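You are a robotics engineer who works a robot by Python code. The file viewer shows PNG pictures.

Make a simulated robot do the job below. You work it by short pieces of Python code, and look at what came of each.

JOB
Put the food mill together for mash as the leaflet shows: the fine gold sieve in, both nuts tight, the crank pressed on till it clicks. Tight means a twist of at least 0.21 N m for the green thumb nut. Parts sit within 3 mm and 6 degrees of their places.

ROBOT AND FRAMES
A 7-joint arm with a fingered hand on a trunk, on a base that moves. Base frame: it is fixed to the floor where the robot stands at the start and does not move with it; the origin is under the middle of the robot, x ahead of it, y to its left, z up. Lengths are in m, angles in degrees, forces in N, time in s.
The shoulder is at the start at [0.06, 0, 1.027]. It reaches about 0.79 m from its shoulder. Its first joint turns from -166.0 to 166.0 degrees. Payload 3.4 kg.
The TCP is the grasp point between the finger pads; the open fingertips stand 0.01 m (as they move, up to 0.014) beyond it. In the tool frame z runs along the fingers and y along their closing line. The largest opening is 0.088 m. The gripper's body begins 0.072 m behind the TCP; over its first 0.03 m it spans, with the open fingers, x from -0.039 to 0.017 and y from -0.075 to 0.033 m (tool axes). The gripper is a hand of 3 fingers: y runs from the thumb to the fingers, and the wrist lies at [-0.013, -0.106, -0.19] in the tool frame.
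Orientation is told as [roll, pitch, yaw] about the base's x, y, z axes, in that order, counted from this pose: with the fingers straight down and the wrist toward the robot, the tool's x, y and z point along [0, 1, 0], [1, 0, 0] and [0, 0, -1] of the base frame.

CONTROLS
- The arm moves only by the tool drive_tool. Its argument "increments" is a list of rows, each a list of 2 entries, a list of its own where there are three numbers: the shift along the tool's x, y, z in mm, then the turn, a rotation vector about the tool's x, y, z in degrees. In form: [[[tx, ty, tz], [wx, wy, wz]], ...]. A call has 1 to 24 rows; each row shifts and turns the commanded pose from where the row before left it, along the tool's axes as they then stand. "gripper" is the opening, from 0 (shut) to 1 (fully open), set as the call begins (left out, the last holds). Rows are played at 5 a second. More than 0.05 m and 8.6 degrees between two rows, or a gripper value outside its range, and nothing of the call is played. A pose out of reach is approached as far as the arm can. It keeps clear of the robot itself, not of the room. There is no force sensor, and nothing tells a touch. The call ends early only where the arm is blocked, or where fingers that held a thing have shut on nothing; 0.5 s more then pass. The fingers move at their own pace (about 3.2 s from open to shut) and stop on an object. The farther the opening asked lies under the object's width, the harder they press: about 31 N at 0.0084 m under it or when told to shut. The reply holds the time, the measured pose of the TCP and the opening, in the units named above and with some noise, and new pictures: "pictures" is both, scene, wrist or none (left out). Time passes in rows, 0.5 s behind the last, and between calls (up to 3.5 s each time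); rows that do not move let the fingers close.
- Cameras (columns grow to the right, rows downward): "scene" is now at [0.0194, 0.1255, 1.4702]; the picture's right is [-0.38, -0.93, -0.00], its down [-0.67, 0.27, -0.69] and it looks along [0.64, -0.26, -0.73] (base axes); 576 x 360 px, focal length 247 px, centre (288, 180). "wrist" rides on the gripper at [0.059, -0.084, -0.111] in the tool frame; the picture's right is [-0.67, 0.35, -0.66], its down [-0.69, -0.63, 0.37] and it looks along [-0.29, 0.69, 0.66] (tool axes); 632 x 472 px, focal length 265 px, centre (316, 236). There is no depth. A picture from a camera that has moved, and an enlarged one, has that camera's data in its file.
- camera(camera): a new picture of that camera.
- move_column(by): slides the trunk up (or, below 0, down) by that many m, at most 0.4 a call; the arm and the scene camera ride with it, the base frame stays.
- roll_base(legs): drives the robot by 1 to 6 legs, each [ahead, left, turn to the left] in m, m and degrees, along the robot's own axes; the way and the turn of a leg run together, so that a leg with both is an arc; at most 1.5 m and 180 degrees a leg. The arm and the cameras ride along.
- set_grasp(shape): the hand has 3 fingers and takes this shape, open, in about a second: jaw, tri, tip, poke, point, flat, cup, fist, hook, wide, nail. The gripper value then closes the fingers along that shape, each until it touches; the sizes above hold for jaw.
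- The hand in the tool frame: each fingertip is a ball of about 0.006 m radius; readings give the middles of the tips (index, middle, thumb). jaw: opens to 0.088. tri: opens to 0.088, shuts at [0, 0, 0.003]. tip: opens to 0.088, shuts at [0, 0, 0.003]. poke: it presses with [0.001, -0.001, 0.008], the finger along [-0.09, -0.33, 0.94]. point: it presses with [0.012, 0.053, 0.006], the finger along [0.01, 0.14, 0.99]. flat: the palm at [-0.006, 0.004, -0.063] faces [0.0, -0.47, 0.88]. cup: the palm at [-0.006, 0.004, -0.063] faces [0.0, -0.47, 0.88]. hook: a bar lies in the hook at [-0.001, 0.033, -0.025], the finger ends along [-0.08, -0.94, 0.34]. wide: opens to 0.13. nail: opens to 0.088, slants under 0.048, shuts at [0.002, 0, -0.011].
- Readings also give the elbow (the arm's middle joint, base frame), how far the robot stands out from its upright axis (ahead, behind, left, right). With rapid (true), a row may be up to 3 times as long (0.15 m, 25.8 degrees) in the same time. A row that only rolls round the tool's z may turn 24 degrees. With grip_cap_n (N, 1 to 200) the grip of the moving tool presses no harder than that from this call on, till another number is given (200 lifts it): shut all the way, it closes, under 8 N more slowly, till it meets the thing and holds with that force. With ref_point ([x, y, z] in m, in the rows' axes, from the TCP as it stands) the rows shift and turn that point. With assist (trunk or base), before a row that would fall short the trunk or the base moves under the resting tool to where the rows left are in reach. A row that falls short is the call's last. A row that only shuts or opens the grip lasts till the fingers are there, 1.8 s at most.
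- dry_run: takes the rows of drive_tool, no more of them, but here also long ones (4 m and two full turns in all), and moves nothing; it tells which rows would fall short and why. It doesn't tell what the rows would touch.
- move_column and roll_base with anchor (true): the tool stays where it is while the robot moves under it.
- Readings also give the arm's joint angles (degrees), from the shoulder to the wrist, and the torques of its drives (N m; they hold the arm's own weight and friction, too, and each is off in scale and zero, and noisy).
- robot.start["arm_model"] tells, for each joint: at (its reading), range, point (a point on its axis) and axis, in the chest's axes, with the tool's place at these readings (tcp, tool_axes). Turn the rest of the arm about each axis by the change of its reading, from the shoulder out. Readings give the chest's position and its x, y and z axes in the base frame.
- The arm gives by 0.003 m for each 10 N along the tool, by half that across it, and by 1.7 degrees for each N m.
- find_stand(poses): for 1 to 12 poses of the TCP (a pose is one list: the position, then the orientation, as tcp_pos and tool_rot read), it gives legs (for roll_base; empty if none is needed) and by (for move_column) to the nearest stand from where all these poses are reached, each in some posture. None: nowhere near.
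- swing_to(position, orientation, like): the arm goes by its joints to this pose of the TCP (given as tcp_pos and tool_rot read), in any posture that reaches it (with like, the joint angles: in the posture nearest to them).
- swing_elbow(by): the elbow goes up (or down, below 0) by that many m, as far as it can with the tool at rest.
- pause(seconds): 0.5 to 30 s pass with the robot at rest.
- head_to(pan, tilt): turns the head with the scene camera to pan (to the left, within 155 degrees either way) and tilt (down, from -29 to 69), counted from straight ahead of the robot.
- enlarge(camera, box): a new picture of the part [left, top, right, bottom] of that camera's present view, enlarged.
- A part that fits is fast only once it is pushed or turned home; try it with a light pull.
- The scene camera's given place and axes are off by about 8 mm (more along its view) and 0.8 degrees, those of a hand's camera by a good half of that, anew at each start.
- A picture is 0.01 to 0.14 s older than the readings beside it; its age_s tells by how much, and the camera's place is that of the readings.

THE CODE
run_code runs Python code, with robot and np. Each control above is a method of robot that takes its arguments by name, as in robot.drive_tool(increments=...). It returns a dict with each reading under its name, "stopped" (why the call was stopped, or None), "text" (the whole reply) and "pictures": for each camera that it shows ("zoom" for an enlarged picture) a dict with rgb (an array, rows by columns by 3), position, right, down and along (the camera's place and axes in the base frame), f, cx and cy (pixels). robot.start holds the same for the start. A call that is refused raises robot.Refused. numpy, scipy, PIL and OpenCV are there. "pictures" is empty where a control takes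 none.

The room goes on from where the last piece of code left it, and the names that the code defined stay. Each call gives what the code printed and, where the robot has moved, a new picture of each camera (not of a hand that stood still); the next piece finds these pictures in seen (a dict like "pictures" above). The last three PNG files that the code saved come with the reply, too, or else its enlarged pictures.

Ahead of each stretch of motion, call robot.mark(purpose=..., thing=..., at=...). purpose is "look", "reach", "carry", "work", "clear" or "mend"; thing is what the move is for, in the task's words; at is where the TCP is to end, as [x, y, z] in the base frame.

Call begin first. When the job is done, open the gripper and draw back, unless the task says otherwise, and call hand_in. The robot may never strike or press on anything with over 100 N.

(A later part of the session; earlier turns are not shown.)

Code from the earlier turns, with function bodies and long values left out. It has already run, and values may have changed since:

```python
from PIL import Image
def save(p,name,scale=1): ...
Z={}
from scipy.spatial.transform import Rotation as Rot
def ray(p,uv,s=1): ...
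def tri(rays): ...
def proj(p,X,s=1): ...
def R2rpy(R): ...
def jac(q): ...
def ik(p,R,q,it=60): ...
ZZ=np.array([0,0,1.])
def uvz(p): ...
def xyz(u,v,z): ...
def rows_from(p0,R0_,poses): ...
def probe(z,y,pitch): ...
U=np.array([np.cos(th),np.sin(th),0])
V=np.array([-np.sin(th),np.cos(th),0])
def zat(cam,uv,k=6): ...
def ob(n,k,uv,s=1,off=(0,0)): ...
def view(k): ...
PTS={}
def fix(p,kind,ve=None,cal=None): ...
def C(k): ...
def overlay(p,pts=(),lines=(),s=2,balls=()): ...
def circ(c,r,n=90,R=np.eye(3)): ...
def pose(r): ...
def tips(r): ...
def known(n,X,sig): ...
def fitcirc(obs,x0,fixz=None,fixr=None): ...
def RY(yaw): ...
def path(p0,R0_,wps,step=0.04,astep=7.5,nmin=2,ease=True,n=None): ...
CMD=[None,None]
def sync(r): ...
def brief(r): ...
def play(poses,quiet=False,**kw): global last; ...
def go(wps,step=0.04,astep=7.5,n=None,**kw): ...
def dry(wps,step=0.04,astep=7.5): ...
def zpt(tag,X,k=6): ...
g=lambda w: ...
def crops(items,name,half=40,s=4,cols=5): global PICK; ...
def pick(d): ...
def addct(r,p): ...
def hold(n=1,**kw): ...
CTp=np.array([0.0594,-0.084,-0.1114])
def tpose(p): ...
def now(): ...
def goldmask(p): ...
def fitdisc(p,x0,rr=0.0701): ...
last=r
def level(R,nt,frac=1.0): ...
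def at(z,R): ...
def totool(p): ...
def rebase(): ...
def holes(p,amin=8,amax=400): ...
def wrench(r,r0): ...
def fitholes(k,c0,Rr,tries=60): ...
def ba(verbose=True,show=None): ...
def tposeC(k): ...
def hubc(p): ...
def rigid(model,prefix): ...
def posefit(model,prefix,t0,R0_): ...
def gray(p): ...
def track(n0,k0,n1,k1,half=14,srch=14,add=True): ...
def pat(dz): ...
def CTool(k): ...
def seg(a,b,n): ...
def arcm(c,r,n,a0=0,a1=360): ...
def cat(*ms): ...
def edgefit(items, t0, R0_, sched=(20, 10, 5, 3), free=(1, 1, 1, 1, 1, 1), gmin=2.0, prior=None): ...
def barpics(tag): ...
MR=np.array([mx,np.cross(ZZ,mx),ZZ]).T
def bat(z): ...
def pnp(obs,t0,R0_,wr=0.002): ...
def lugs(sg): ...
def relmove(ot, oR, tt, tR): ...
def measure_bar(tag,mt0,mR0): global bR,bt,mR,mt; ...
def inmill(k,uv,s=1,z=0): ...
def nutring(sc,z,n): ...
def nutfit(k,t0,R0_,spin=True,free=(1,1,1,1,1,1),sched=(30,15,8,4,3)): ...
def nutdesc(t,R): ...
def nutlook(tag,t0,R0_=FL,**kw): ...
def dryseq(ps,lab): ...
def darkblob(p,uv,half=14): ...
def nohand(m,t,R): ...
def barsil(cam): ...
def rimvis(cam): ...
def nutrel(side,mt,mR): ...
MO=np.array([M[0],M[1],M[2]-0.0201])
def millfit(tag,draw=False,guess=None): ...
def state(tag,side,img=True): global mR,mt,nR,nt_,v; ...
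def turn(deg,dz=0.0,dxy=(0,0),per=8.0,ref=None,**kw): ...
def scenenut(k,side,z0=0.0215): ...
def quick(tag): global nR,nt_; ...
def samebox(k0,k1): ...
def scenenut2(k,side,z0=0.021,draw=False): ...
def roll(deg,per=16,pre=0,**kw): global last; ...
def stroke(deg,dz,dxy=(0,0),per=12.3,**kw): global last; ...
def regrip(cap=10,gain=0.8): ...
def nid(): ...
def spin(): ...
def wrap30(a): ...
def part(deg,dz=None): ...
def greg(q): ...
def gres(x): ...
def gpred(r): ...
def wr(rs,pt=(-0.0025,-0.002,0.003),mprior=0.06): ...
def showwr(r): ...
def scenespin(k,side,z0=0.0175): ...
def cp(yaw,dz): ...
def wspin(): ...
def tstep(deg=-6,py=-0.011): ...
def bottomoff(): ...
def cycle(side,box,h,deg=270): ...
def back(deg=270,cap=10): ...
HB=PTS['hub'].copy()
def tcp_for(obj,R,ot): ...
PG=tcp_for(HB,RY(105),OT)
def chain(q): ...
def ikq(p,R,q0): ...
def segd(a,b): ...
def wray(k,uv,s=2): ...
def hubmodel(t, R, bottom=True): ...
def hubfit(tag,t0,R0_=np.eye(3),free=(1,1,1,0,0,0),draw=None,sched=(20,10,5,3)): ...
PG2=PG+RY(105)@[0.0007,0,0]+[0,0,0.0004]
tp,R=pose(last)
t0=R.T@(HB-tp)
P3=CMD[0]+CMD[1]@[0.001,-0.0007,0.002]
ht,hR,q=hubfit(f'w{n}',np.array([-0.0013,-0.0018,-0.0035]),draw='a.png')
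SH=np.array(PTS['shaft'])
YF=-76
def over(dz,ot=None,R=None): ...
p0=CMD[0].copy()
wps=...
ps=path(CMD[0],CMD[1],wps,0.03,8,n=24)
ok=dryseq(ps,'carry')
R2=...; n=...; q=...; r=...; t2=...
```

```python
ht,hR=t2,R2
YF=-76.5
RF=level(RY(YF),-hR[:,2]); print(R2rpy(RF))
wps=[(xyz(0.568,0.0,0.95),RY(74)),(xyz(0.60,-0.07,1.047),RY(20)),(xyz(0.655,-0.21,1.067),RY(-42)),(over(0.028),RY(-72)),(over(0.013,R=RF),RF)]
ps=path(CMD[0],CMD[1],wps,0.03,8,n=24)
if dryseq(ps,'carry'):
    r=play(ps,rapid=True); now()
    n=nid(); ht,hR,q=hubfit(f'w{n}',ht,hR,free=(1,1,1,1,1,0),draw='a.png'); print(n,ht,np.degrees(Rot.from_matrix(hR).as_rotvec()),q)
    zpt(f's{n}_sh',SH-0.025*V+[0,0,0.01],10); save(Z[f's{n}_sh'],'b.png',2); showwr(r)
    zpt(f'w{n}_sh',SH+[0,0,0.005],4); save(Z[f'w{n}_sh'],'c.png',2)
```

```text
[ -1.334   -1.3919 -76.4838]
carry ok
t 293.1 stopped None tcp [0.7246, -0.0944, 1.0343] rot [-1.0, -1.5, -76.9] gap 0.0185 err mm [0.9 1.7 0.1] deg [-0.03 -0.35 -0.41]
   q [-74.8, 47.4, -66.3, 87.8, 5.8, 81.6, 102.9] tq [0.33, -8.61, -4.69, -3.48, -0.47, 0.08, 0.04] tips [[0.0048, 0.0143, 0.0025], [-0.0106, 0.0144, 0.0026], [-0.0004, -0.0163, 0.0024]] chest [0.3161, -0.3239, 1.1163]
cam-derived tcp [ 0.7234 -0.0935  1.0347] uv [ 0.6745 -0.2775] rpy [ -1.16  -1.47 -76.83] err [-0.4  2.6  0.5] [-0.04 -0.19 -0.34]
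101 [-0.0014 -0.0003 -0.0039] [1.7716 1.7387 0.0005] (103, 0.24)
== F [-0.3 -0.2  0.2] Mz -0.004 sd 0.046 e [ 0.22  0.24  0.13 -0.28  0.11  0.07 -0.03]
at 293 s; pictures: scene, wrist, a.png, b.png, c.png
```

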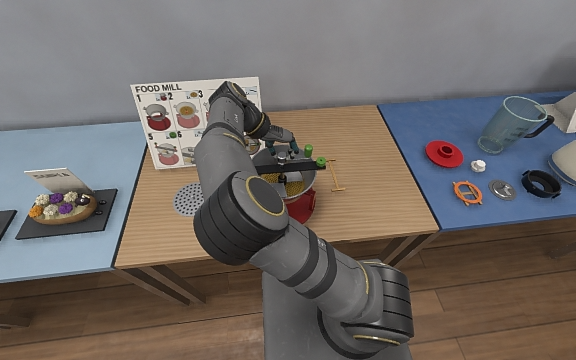

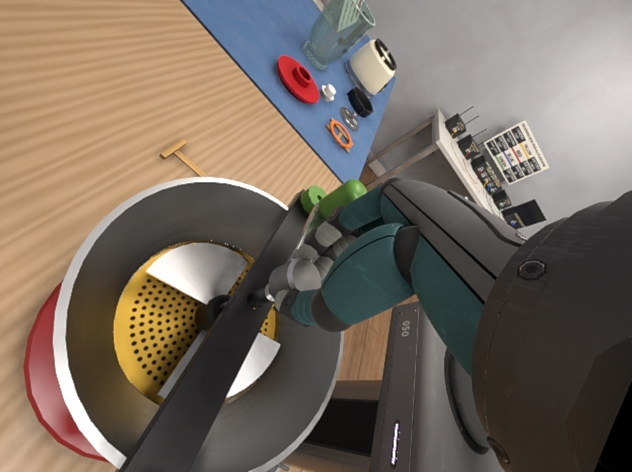

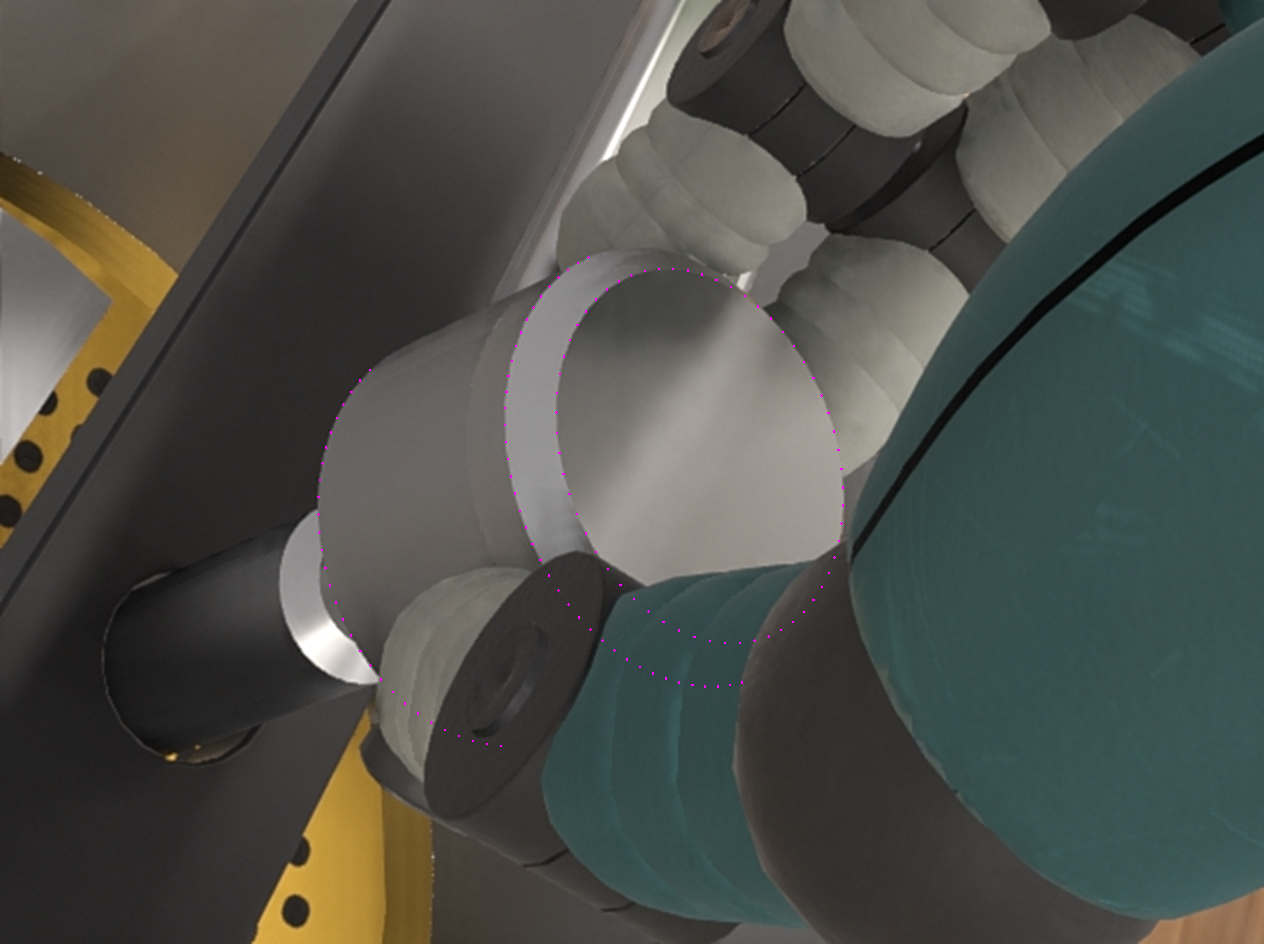

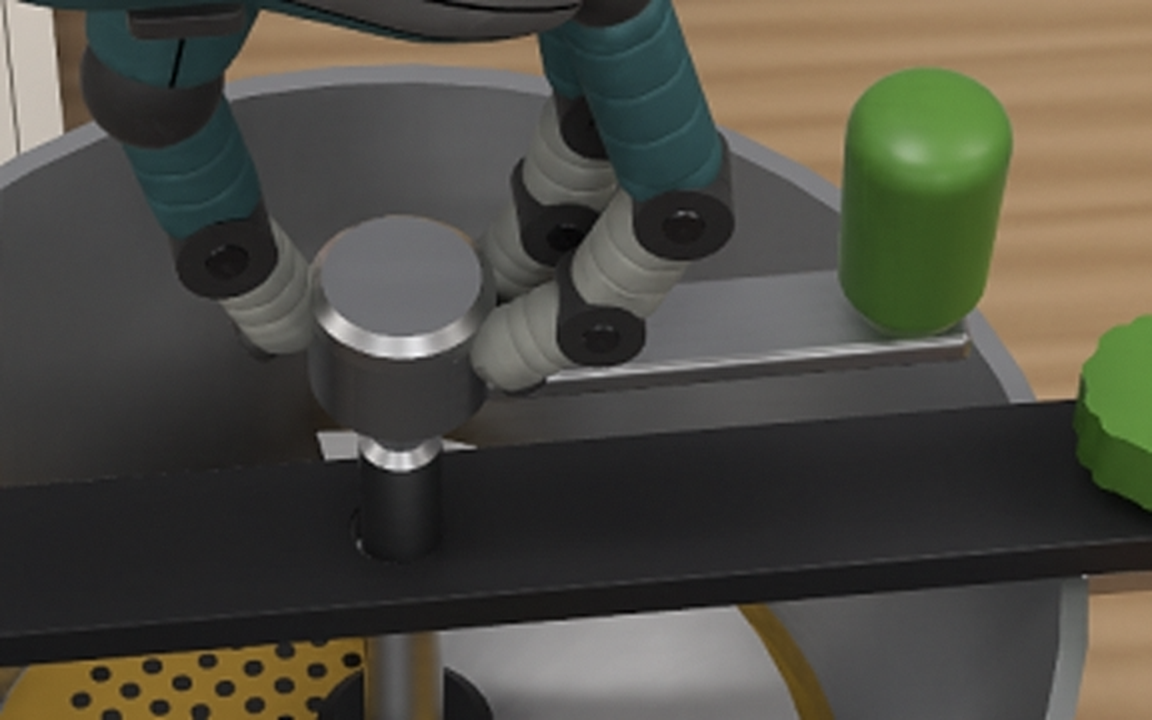

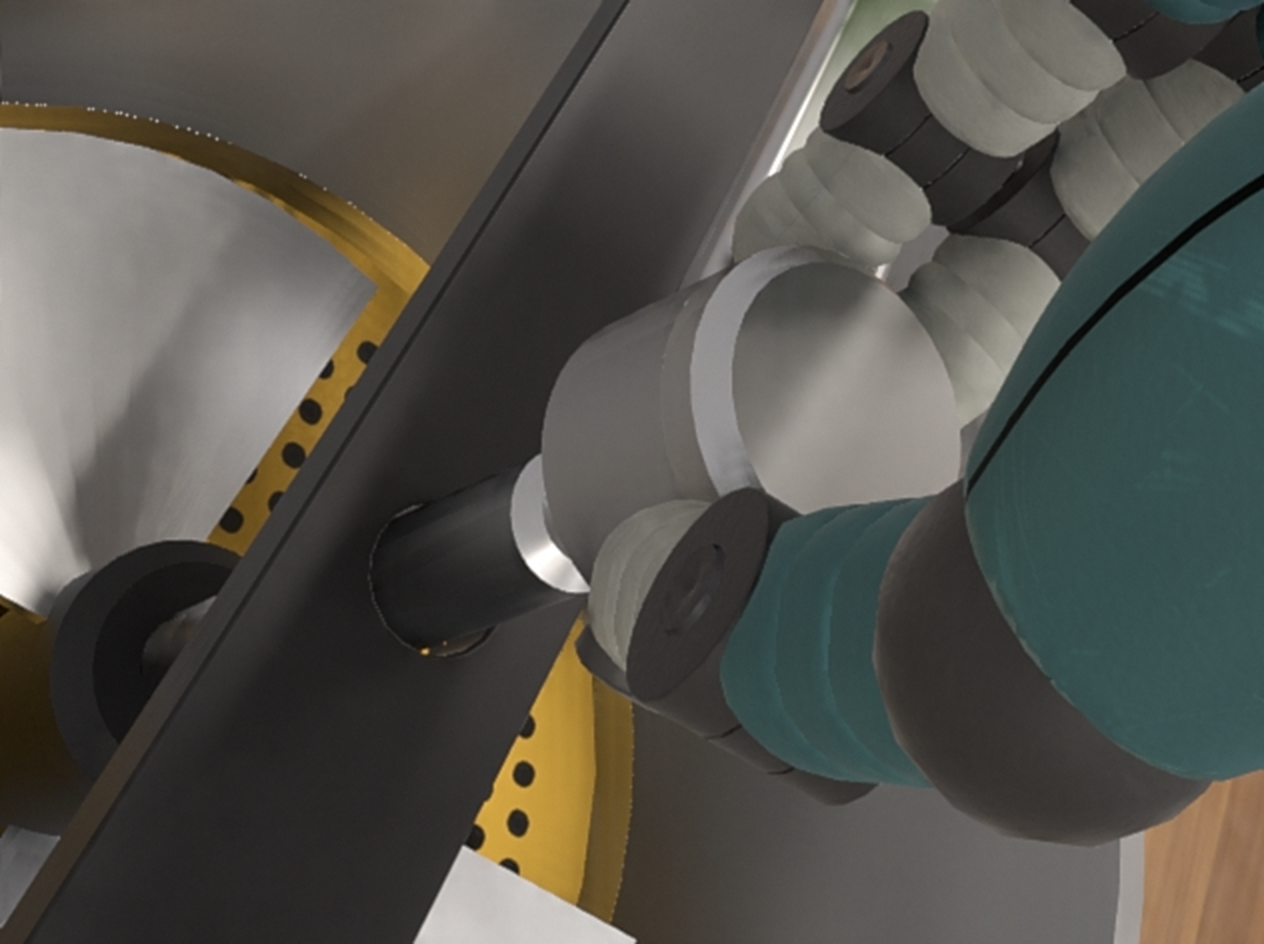

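```python
def wcam(k,tp,R):
    p=dict(CTool(k)); p['position']=tp+R@p['position']
    for a in('right','down','along'): p[a]=R@np.array(p[a])
    return p
def sil(r,z0,z1,a,n=12):
    ms=[]
    for s in(90,-90):
        d=r*np.array([np.cos(np.radians(a+s)),np.sin(np.radians(a+s)),0]); ms.append(seg(d+[0,0,z0],d+[0,0,z1],n))
    return cat(*ms)
def az(p,t,R): c=R.T@(p['position']-t); return np.degrees(np.arctan2(c[1],c[0]))
def hubshaft(n,draw=True,shaft=True):
    tp,R=pose(last); pw=wcam(f'w{n}_h',tp,R); zpt(f's{n}_sh',SH-0.025*V+[0,0,0.01],10); psn=C(f's{n}_sh')
    H0,HR=tp+R@ht,R@hR
    a=az(psn,H0,HR); ms=cat(arcm([0,0,0],0.011,60),arcm([0,0,0.002],0.013,40,a-70,a+70),arcm([0,0,0.020],0.013,30,a-70,a+70))
    # slide the scene camera sideways till its hub agrees; then see the shaft in both
    def shift(p,m,t,Rm,sched=(16,8,4,2)):
        B=np.array([p['right'],p['down'],p['along']]); q=dict(p); q['position']=B@p['position']; q['right'],q['down'],q['along']=np.eye(3)
        t2,_,qq=edgefit([(q,m)],B@t,B@Rm,sched=sched,free=(1,1,0,0,0,0)); return B.T@t2,qq
    Hs,q1=shift(psn,ms,H0,HR)
    rr=lambda p,X:(np.array(p['position']),(X-p['position'])/np.linalg.norm(X-p['position']))
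    mid=HR@[0,0,0.004]
    Ht,e1=tri([rr(psn,Hs+mid),rr(pw,H0+mid)]); Ht=Ht-mid
    print('hub top',np.round(uvz(Ht),4),'wrist only',np.round(uvz(H0),4),e1,q1,'axis uv deg',np.round(np.degrees(uvz(-HR[:,2])[:2]),2))
    L1=[Hs+ms[0]@HR.T];L2=[]
    St=None
    if shaft:
        I=np.eye(3); a=az(psn,SH,I); m1=cat(arcm([0,0,-0.002],0.006,30,a-75,a+75),sil(0.006,-0.004,-0.012,a))
        a=az(pw,SH,I); m2=cat(arcm([0,0,-0.002],0.006,30,a-75,a+75),sil(0.006,-0.004,-0.012,a))
        S1,q1=shift(psn,m1,SH,I); S2,q2=shift(pw,m2,SH,I,(24,12,6,3))
        St,e2=tri([rr(psn,S1),rr(pw,S2)]); print('shaft top',np.round(uvz(St),4),e2,q1,q2)
        print('hub bottom - shaft top (u,v,z) mm',np.round(1000*uvz(Ht+HR@[0,0,0.02]-St),2))
        L1.append(S1+m1[0]);L2.append(S2+m2[0])
    if draw:
        Image.fromarray(overlay(psn,lines=L1,s=2)).save('b.png'); Image.fromarray(overlay(pw,lines=L2+[H0+hubmodel(ht,hR)[0]@HR.T],s=2)).save('a.png')
    return Ht,HR,St
Ht,HR,St=hubshaft(101)
mt=millfit('w101'); print(mt[2], 'hub bottom in mill frame',np.round(1000*mt[1].T@(ht+hR@[0,0,0.02]-mt[0]),2))
```

```text
hub top [ 0.6738 -0.2798  1.0372] wrist only [ 0.6742 -0.2783  1.0382] [0.7, 0.7] (130, 0.23) axis uv deg [-0.75 -0.25]
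shaft top [ 0.6741 -0.2793  1.0042] [0.7, 0.7] (54, 0.09) (54, 0.28)
hub bottom - shaft top (u,v,z) mm [-0.   -0.44 13.04]
((527, 0.26), array([ 0.8, -2.1,  0.7])) hub bottom in mill frame [-0.67  0.11 43.82]
at 293 s; pictures: b.png, a.png
```

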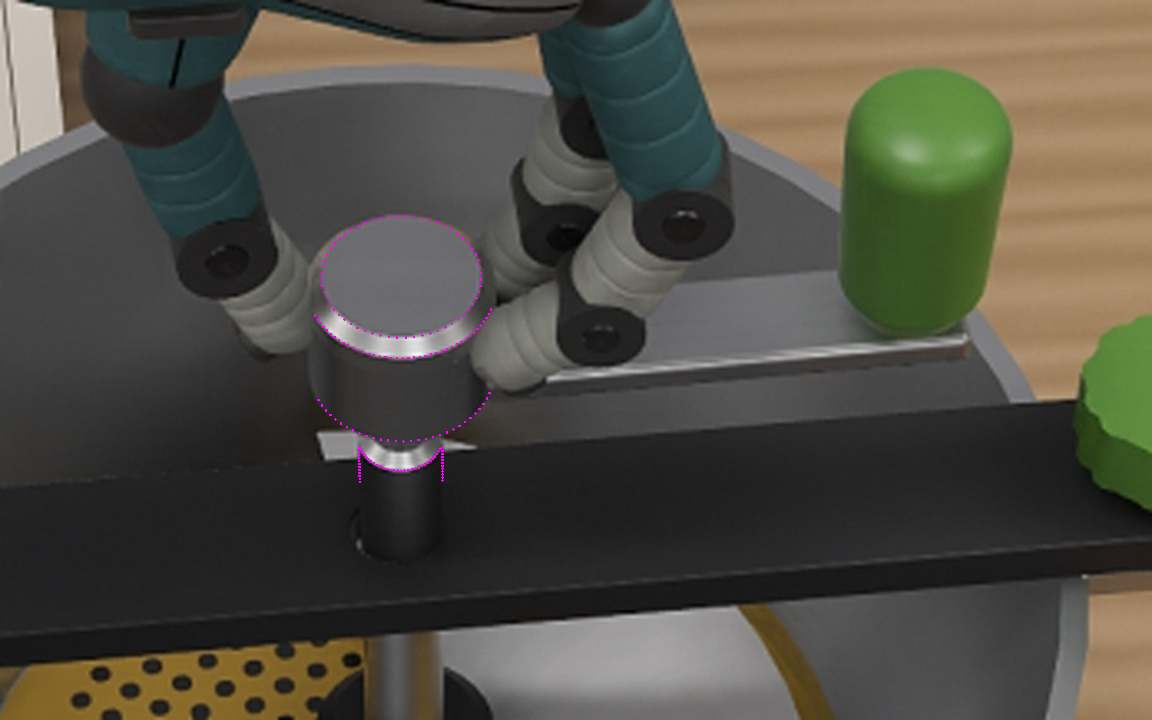

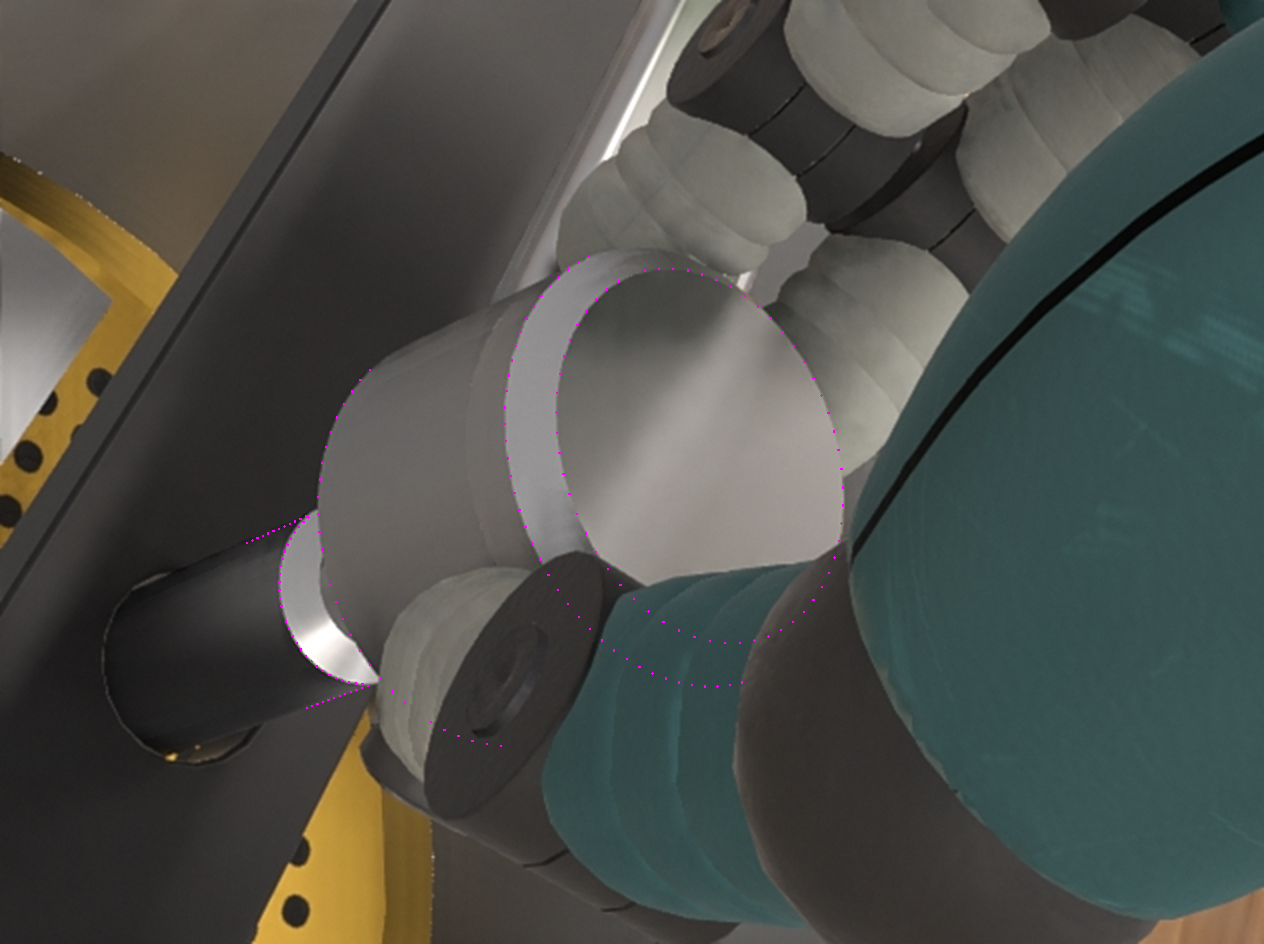

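```python
SM=mt[1].T@(ht+hR@[0,0,0.02]-mt[0])-MR.T@(Ht+HR@[0,0,0.02]-St); print('shaft in mill frame',SM)
def cstate(draw=True):
    global ht,hR
    n=nid(); ht,hR,q=hubfit(f'w{n}',ht,hR,free=(1,1,1,1,1,0)); print(n,'hub in tool',np.round(1000*ht,2),np.round(np.degrees(Rot.from_matrix(hR).as_rotvec()),2),q)
    Ht,HR,_=hubshaft(n,draw,shaft=False); print('scene+wrist: hub bottom - shaft top',np.round(1000*uvz(Ht+HR@[0,0,0.02]-St),2))
    m=millfit(f'w{n}'); d=m[1].T@(ht+hR@[0,0,0.02]-m[0])-SM; print('mill fit',m[2][0],'hub bottom - shaft top (u,v,z)',np.round(1000*uvz(MR@d),2)); showwr(last); return MR@d
dR=Rot.from_rotvec(np.radians(0.6)*V+np.radians(-0.1)*U+np.radians(-0.5)*ZZ).as_matrix()
hb=ht+hR@[0,0,0.02]; Rn=dR@CMD[1]; pb=CMD[0]+CMD[1]@hb+0.0005*V
print(np.degrees(uvz(-(dR@HR)[:,2])[:2]))
r=play([(pb-[0,0,z]-Rn@hb,Rn) for z in (0.004,0.008,0.011,0.0135,0.016,0.018,0.020)])
d=cstate()
```

```text
shaft in mill frame [-0.0002  0.0001  0.0308]
[-0.1492 -0.1429]
t 294.8 stopped None tcp [0.7218, -0.0949, 1.0157] rot [-1.6, -1.5, -77.4] gap 0.0184 err mm [-2.   0.7  1.5] deg [ 0.08 -0.32 -0.42]
   q [-74.1, 49.1, -64.7, 88.7, 7.1, 80.1, 103.9] tq [-0.28, -8.89, -4.61, -2.8, -0.44, 0.13, 0.08] tips [[0.0048, 0.0143, 0.0025], [-0.0106, 0.0144, 0.0026], [-0.0004, -0.0163, 0.0024]] chest [0.3161, -0.324, 1.1163]
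102 hub in tool [-1.41 -0.41 -4.02] [ 1.86  2.52 -0.01] (102, 0.18)
hub top [ 0.6712 -0.2787  1.0193] wrist only [ 0.6714 -0.2779  1.0197] [0.4, 0.4] (126, 0.25) axis uv deg [-0.93 -0.32]
scene+wrist: hub bottom - shaft top [-2.55  0.64 -4.92]
mill fit (510, 0.25) hub bottom - shaft top (u,v,z) [-1.16  0.75 -6.12]
== F [-0.6 -0.3  0.6] Mz 0.033 sd 0.046 e [-0.39  0.18  0.28  0.28  0.13  0.1   0.01]
at 295 s; pictures: scene, wrist, b.png, a.png
```

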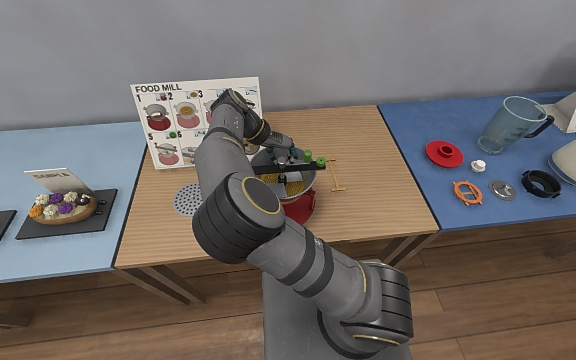

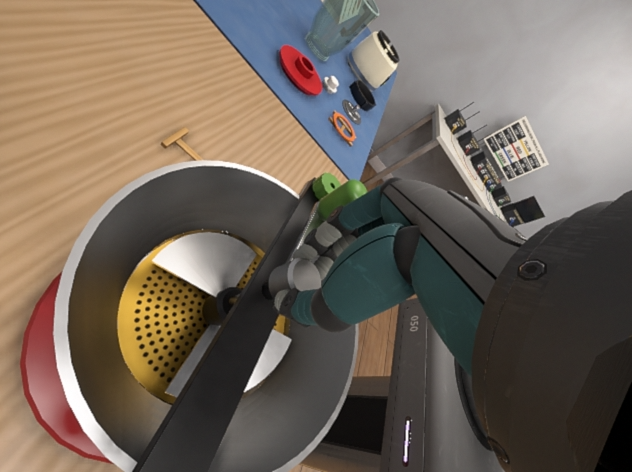

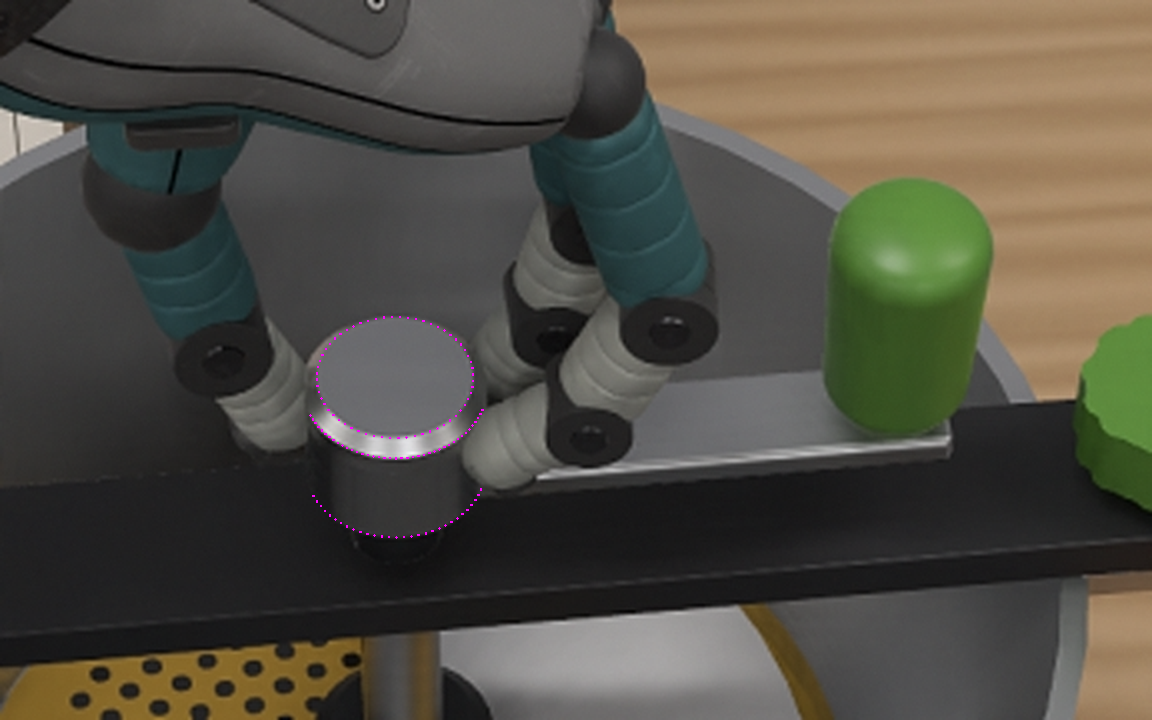

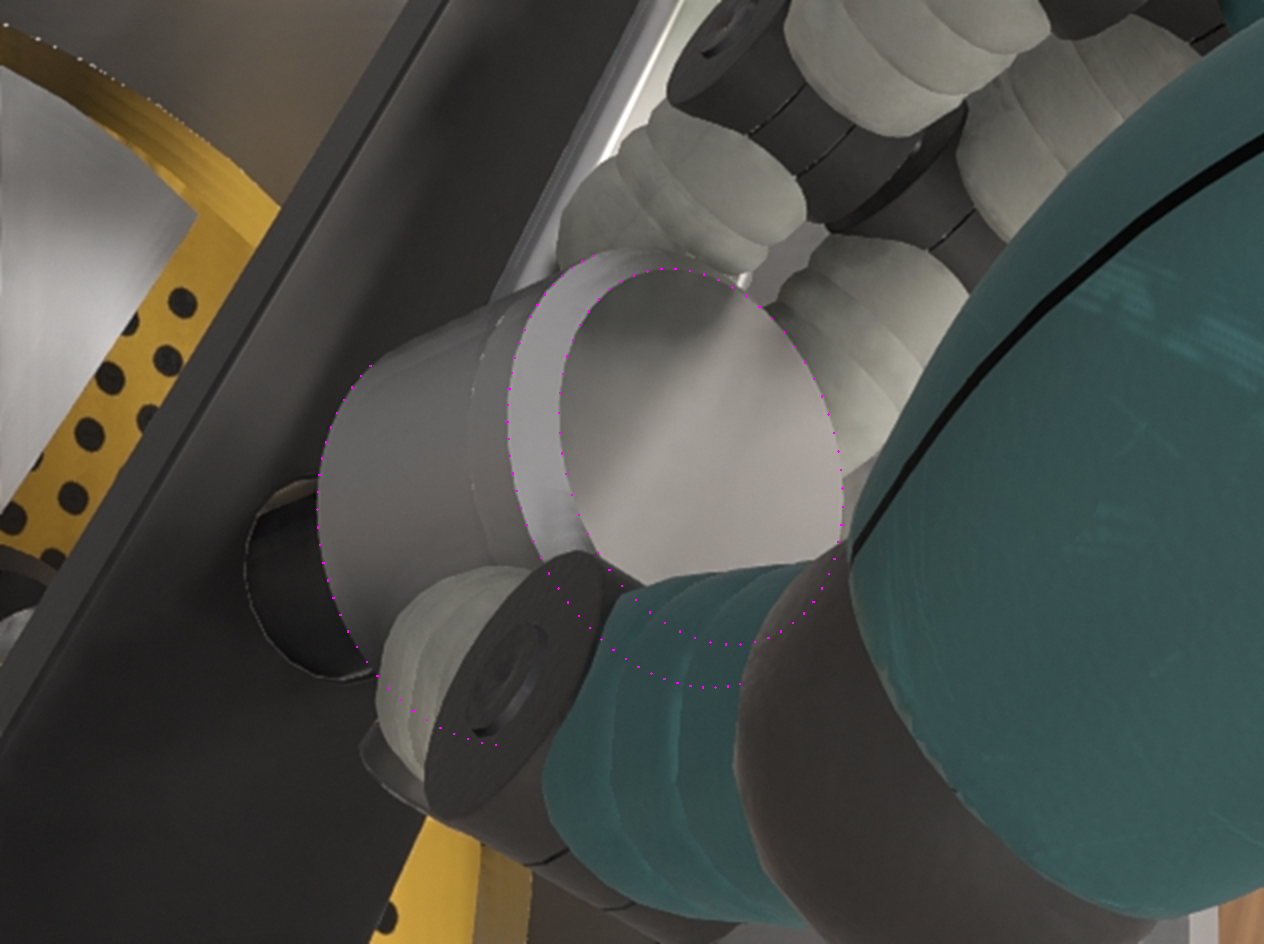

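```python
p0=CMD[0]+0.0008*U-0.0003*V
robot.mark(purpose='work',thing='crank',at=[float(x) for x in p0-[0,0,0.009]])
r=play([(p0-[0,0,z],CMD[1]) for z in (0.002,0.004,0.006,0.008,0.010,0.011)],grip_cap_n=16)
d=cstate()
```

```text
t 296.1 stopped None tcp [0.7236, -0.0947, 1.0067] rot [-1.5, -1.6, -77.4] gap 0.0182 err mm [-1.   0.9  3.5] deg [ 0.01 -0.44 -0.42]
   q [-73.3, 50.2, -63.9, 88.5, 7.6, 79.1, 104.1] tq [0.69, -7.34, -2.93, -2.21, 0.27, -0.33, 0.09] tips [[0.0048, 0.0143, 0.0025], [-0.0106, 0.0144, 0.0026], [0.0011, -0.0162, 0.0017]] chest [0.3153, -0.3236, 1.1158]
103 hub in tool [-1.29 -0.3  -5.14] [1.62 1.46 0.  ] (95, 0.21)
hub top [ 0.6732 -0.2793  1.0114] wrist only [ 0.6733 -0.2783  1.0119] [0.6, 0.6] (129, 0.02) axis uv deg [ 0.04 -0.03]
scene+wrist: hub bottom - shaft top [ -0.91   0.   -12.77]
mill fit (499, 0.48) hub bottom - shaft top (u,v,z) [  0.5    0.16 -13.79]
== F [ 1.3 -0.4  7.9] Mz 0.052 sd 0.046 e [ 0.58  1.92  2.    0.8   0.83 -0.37  0.02]
at 296 s; pictures: scene, wrist, b.png, a.png
```

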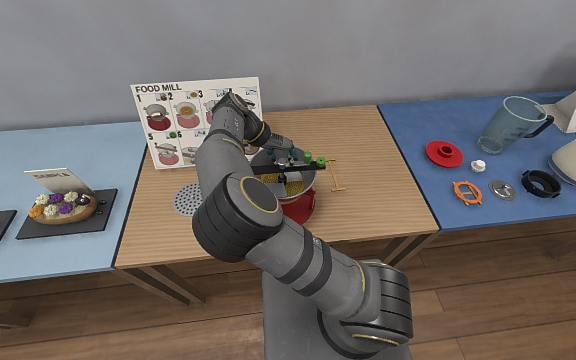

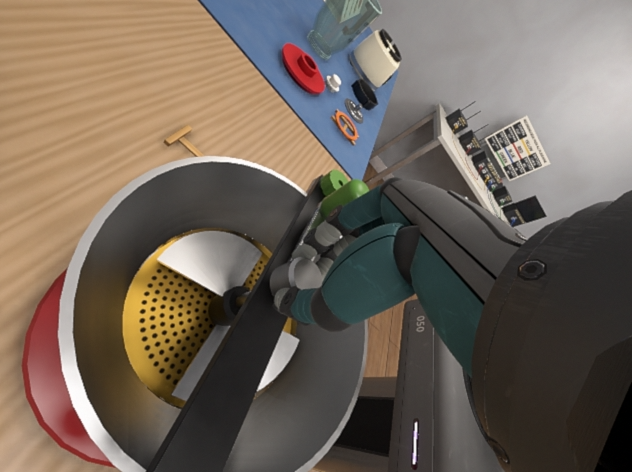

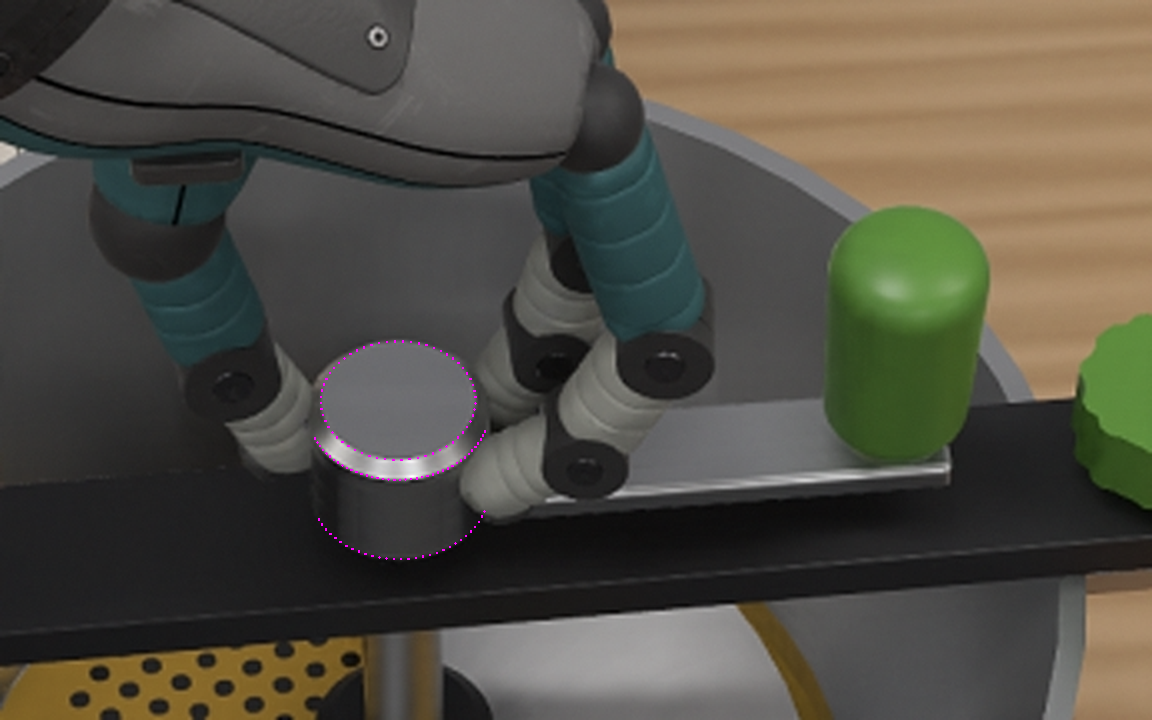

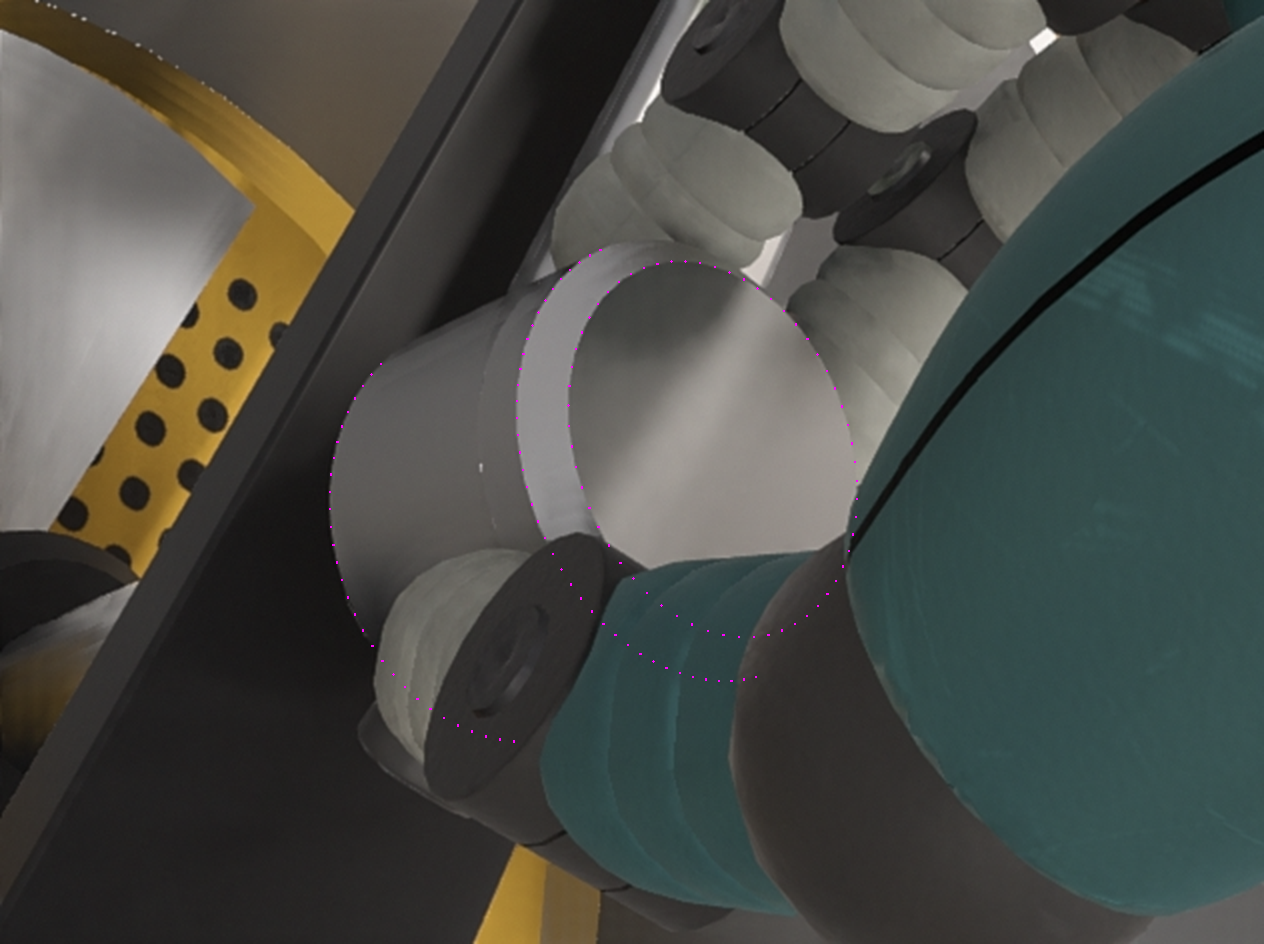

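```python
pw=CTool('w103_h')
for uv in [(481,467),(495,524),(484,370)]:
    o,dd=ray(pw,uv,2); o=hR.T@(o-ht); dd=hR.T@dd
    s=min(np.roots([dd[:2]@dd[:2],2*o[:2]@dd[:2],o[:2]@o[:2]-0.013**2]).real); print('seam depth',1000*(o+s*dd)[2])
p0=CMD[0].copy()
r=play([(p0-[0,0,z],CMD[1]) for z in (0.0015,0.003,0.0045)])
d=cstate()
```

```text
seam depth 5.472174192300186
seam depth 5.415434252916143
seam depth 5.669932194217145
t 296.9 stopped None tcp [0.7235, -0.0951, 1.0062] rot [-1.3, -1.6, -77.4] gap 0.0185 err mm [-1.1  0.5  7.5] deg [ 0.05 -0.63 -0.41]
   q [-73.3, 50.3, -63.9, 88.7, 7.6, 78.9, 104.2] tq [0.96, -5.41, -0.98, -0.53, 1.03, -0.53, -0.01] tips [[0.0048, 0.0143, 0.0025], [-0.0104, 0.0135, 0.0029], [0.0008, -0.0171, 0.0012]] chest [0.3153, -0.3243, 1.117]
104 hub in tool [-1.48 -0.28 -5.29] [ 1.33  1.64 -0.  ] (95, 0.23)
hub top [ 0.6728 -0.2794  1.0112] wrist only [ 0.6729 -0.2786  1.0115] [0.5, 0.5] (128, 0.04) axis uv deg [-0.33  0.28]
scene+wrist: hub bottom - shaft top [ -1.1   -0.24 -12.95]
mill fit (498, 0.31) hub bottom - shaft top (u,v,z) [  0.17  -0.29 -14.12]
== F [ 1.6 -0.  16.2] Mz -0.014 sd 0.046 e [ 0.85  3.88  3.96  2.41  1.58 -0.58 -0.08]
at 297 s; pictures: scene, wrist, b.png, a.png
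```

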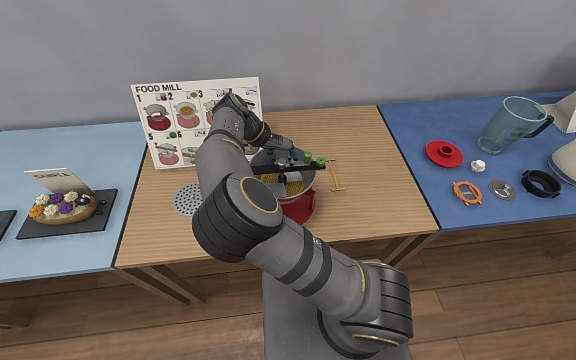

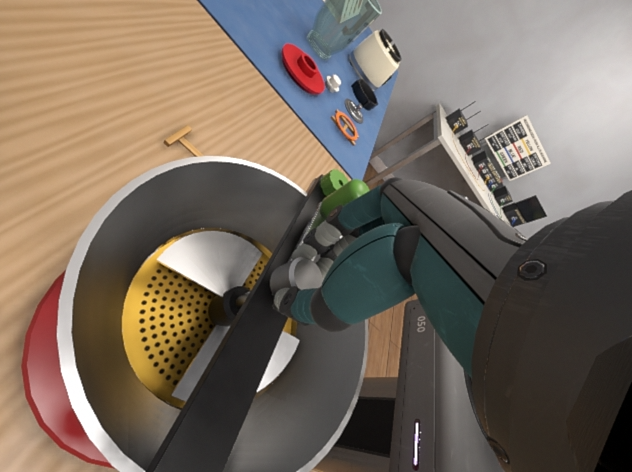

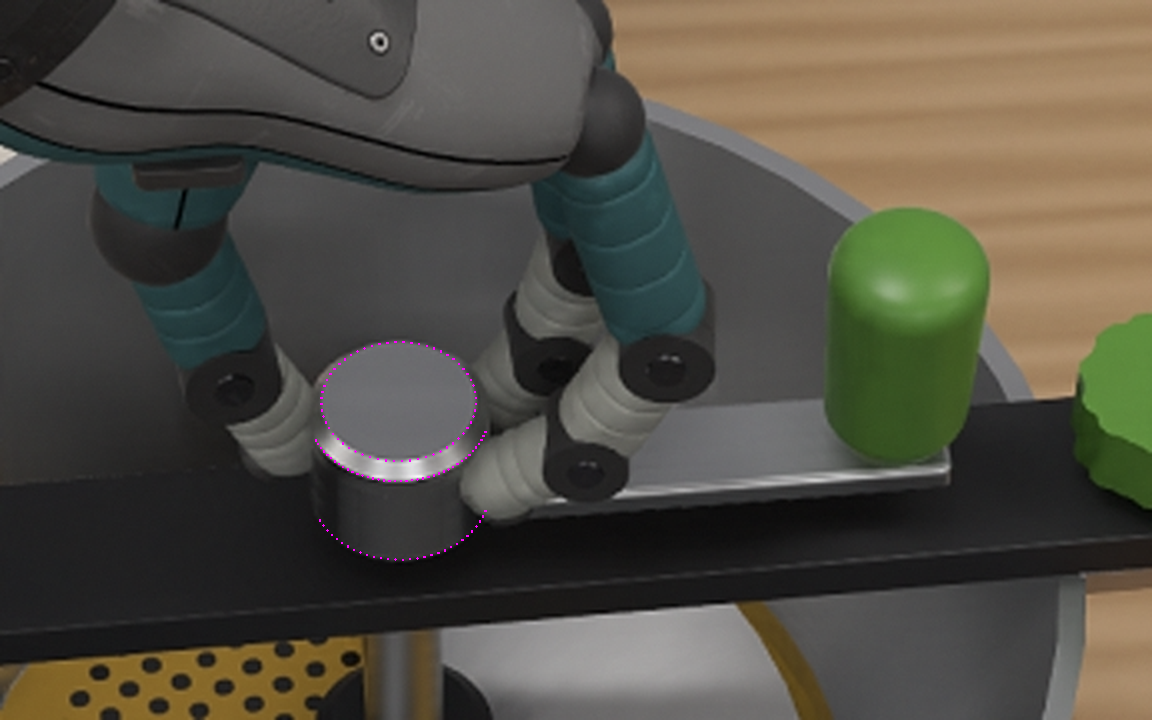

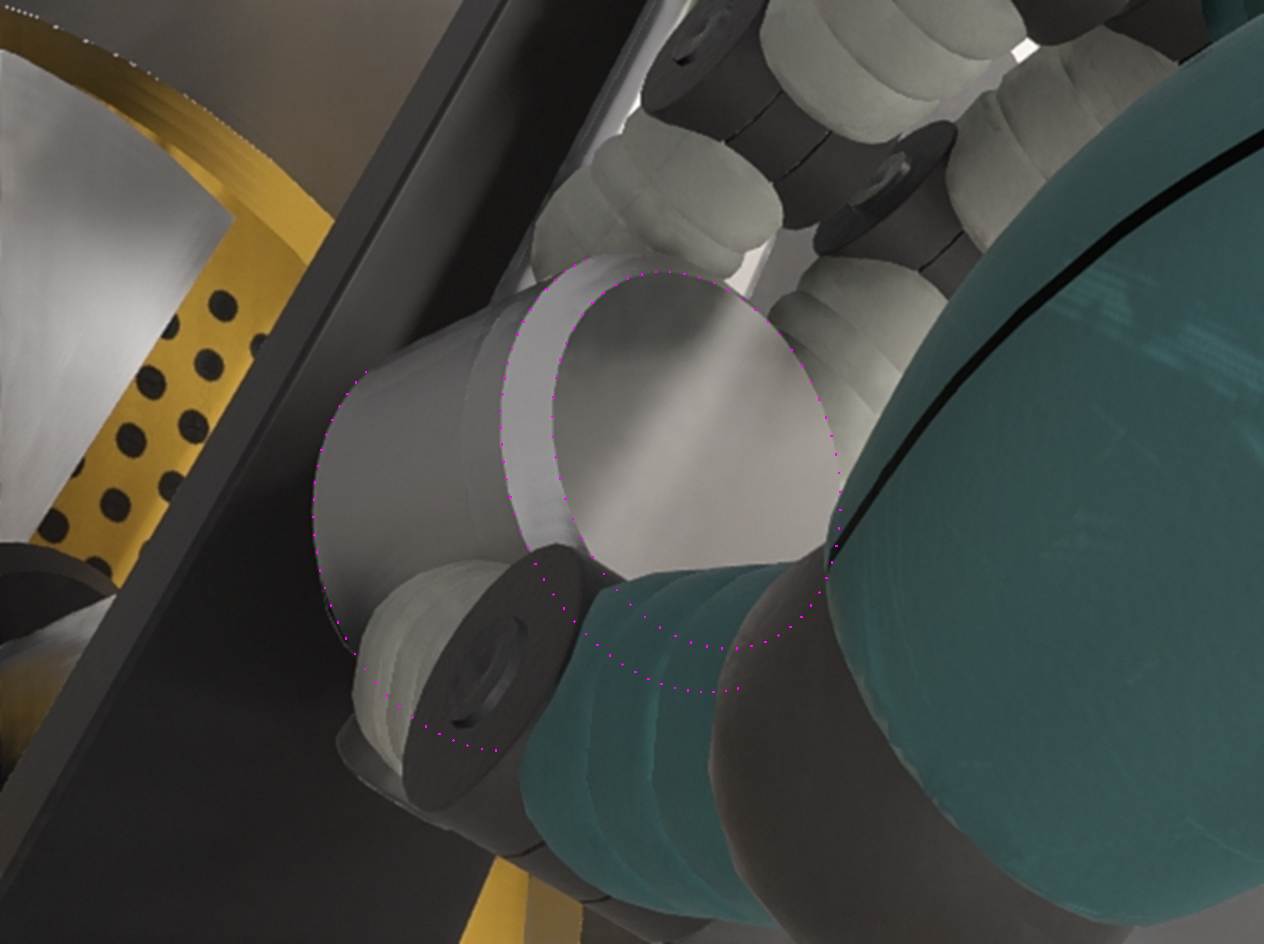

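```python
p0=CMD[0].copy()
r=play([(p0-[0,0,z],CMD[1]) for z in (0.002,0.0035,0.005)])
d=cstate()
```

```text
t 297.9 stopped None tcp [0.7237, -0.0961, 1.0059] rot [-1.0, -2.0, -77.4] gap 0.0192 err mm [-0.9 -0.5 12.2] deg [-0.27 -1.02 -0.4 ]
   q [-73.3, 50.6, -63.8, 88.6, 7.5, 78.8, 104.7] tq [-0.26, -3.67, 2.59, 2.27, 2.79, -0.58, -0.22] tips [[0.0045, 0.0128, 0.0028], [-0.0092, 0.0132, 0.002], [0.0008, -0.0171, 0.0012]] chest [0.3146, -0.3242, 1.1172]
105 hub in tool [-1.83 -0.41 -5.52] [1.53 1.35 0.  ] (95, 0.31)
hub top [ 0.6728 -0.2795  1.0119] wrist only [ 0.6725 -0.2795  1.0114] [0.4, 0.4] (128, 0.02) axis uv deg [-0.33  0.48]
scene+wrist: hub bottom - shaft top [ -1.12  -0.41 -12.26]
mill fit (487, 0.47) hub bottom - shaft top (u,v,z) [  0.13  -0.82 -14.67]
== F [-0.3 -2.3 27.8] Mz -0.078 sd 0.046 e [-0.37  5.68  7.54  5.11  3.32 -0.63 -0.29]
at 298 s; pictures: scene, wrist, b.png, a.png
```

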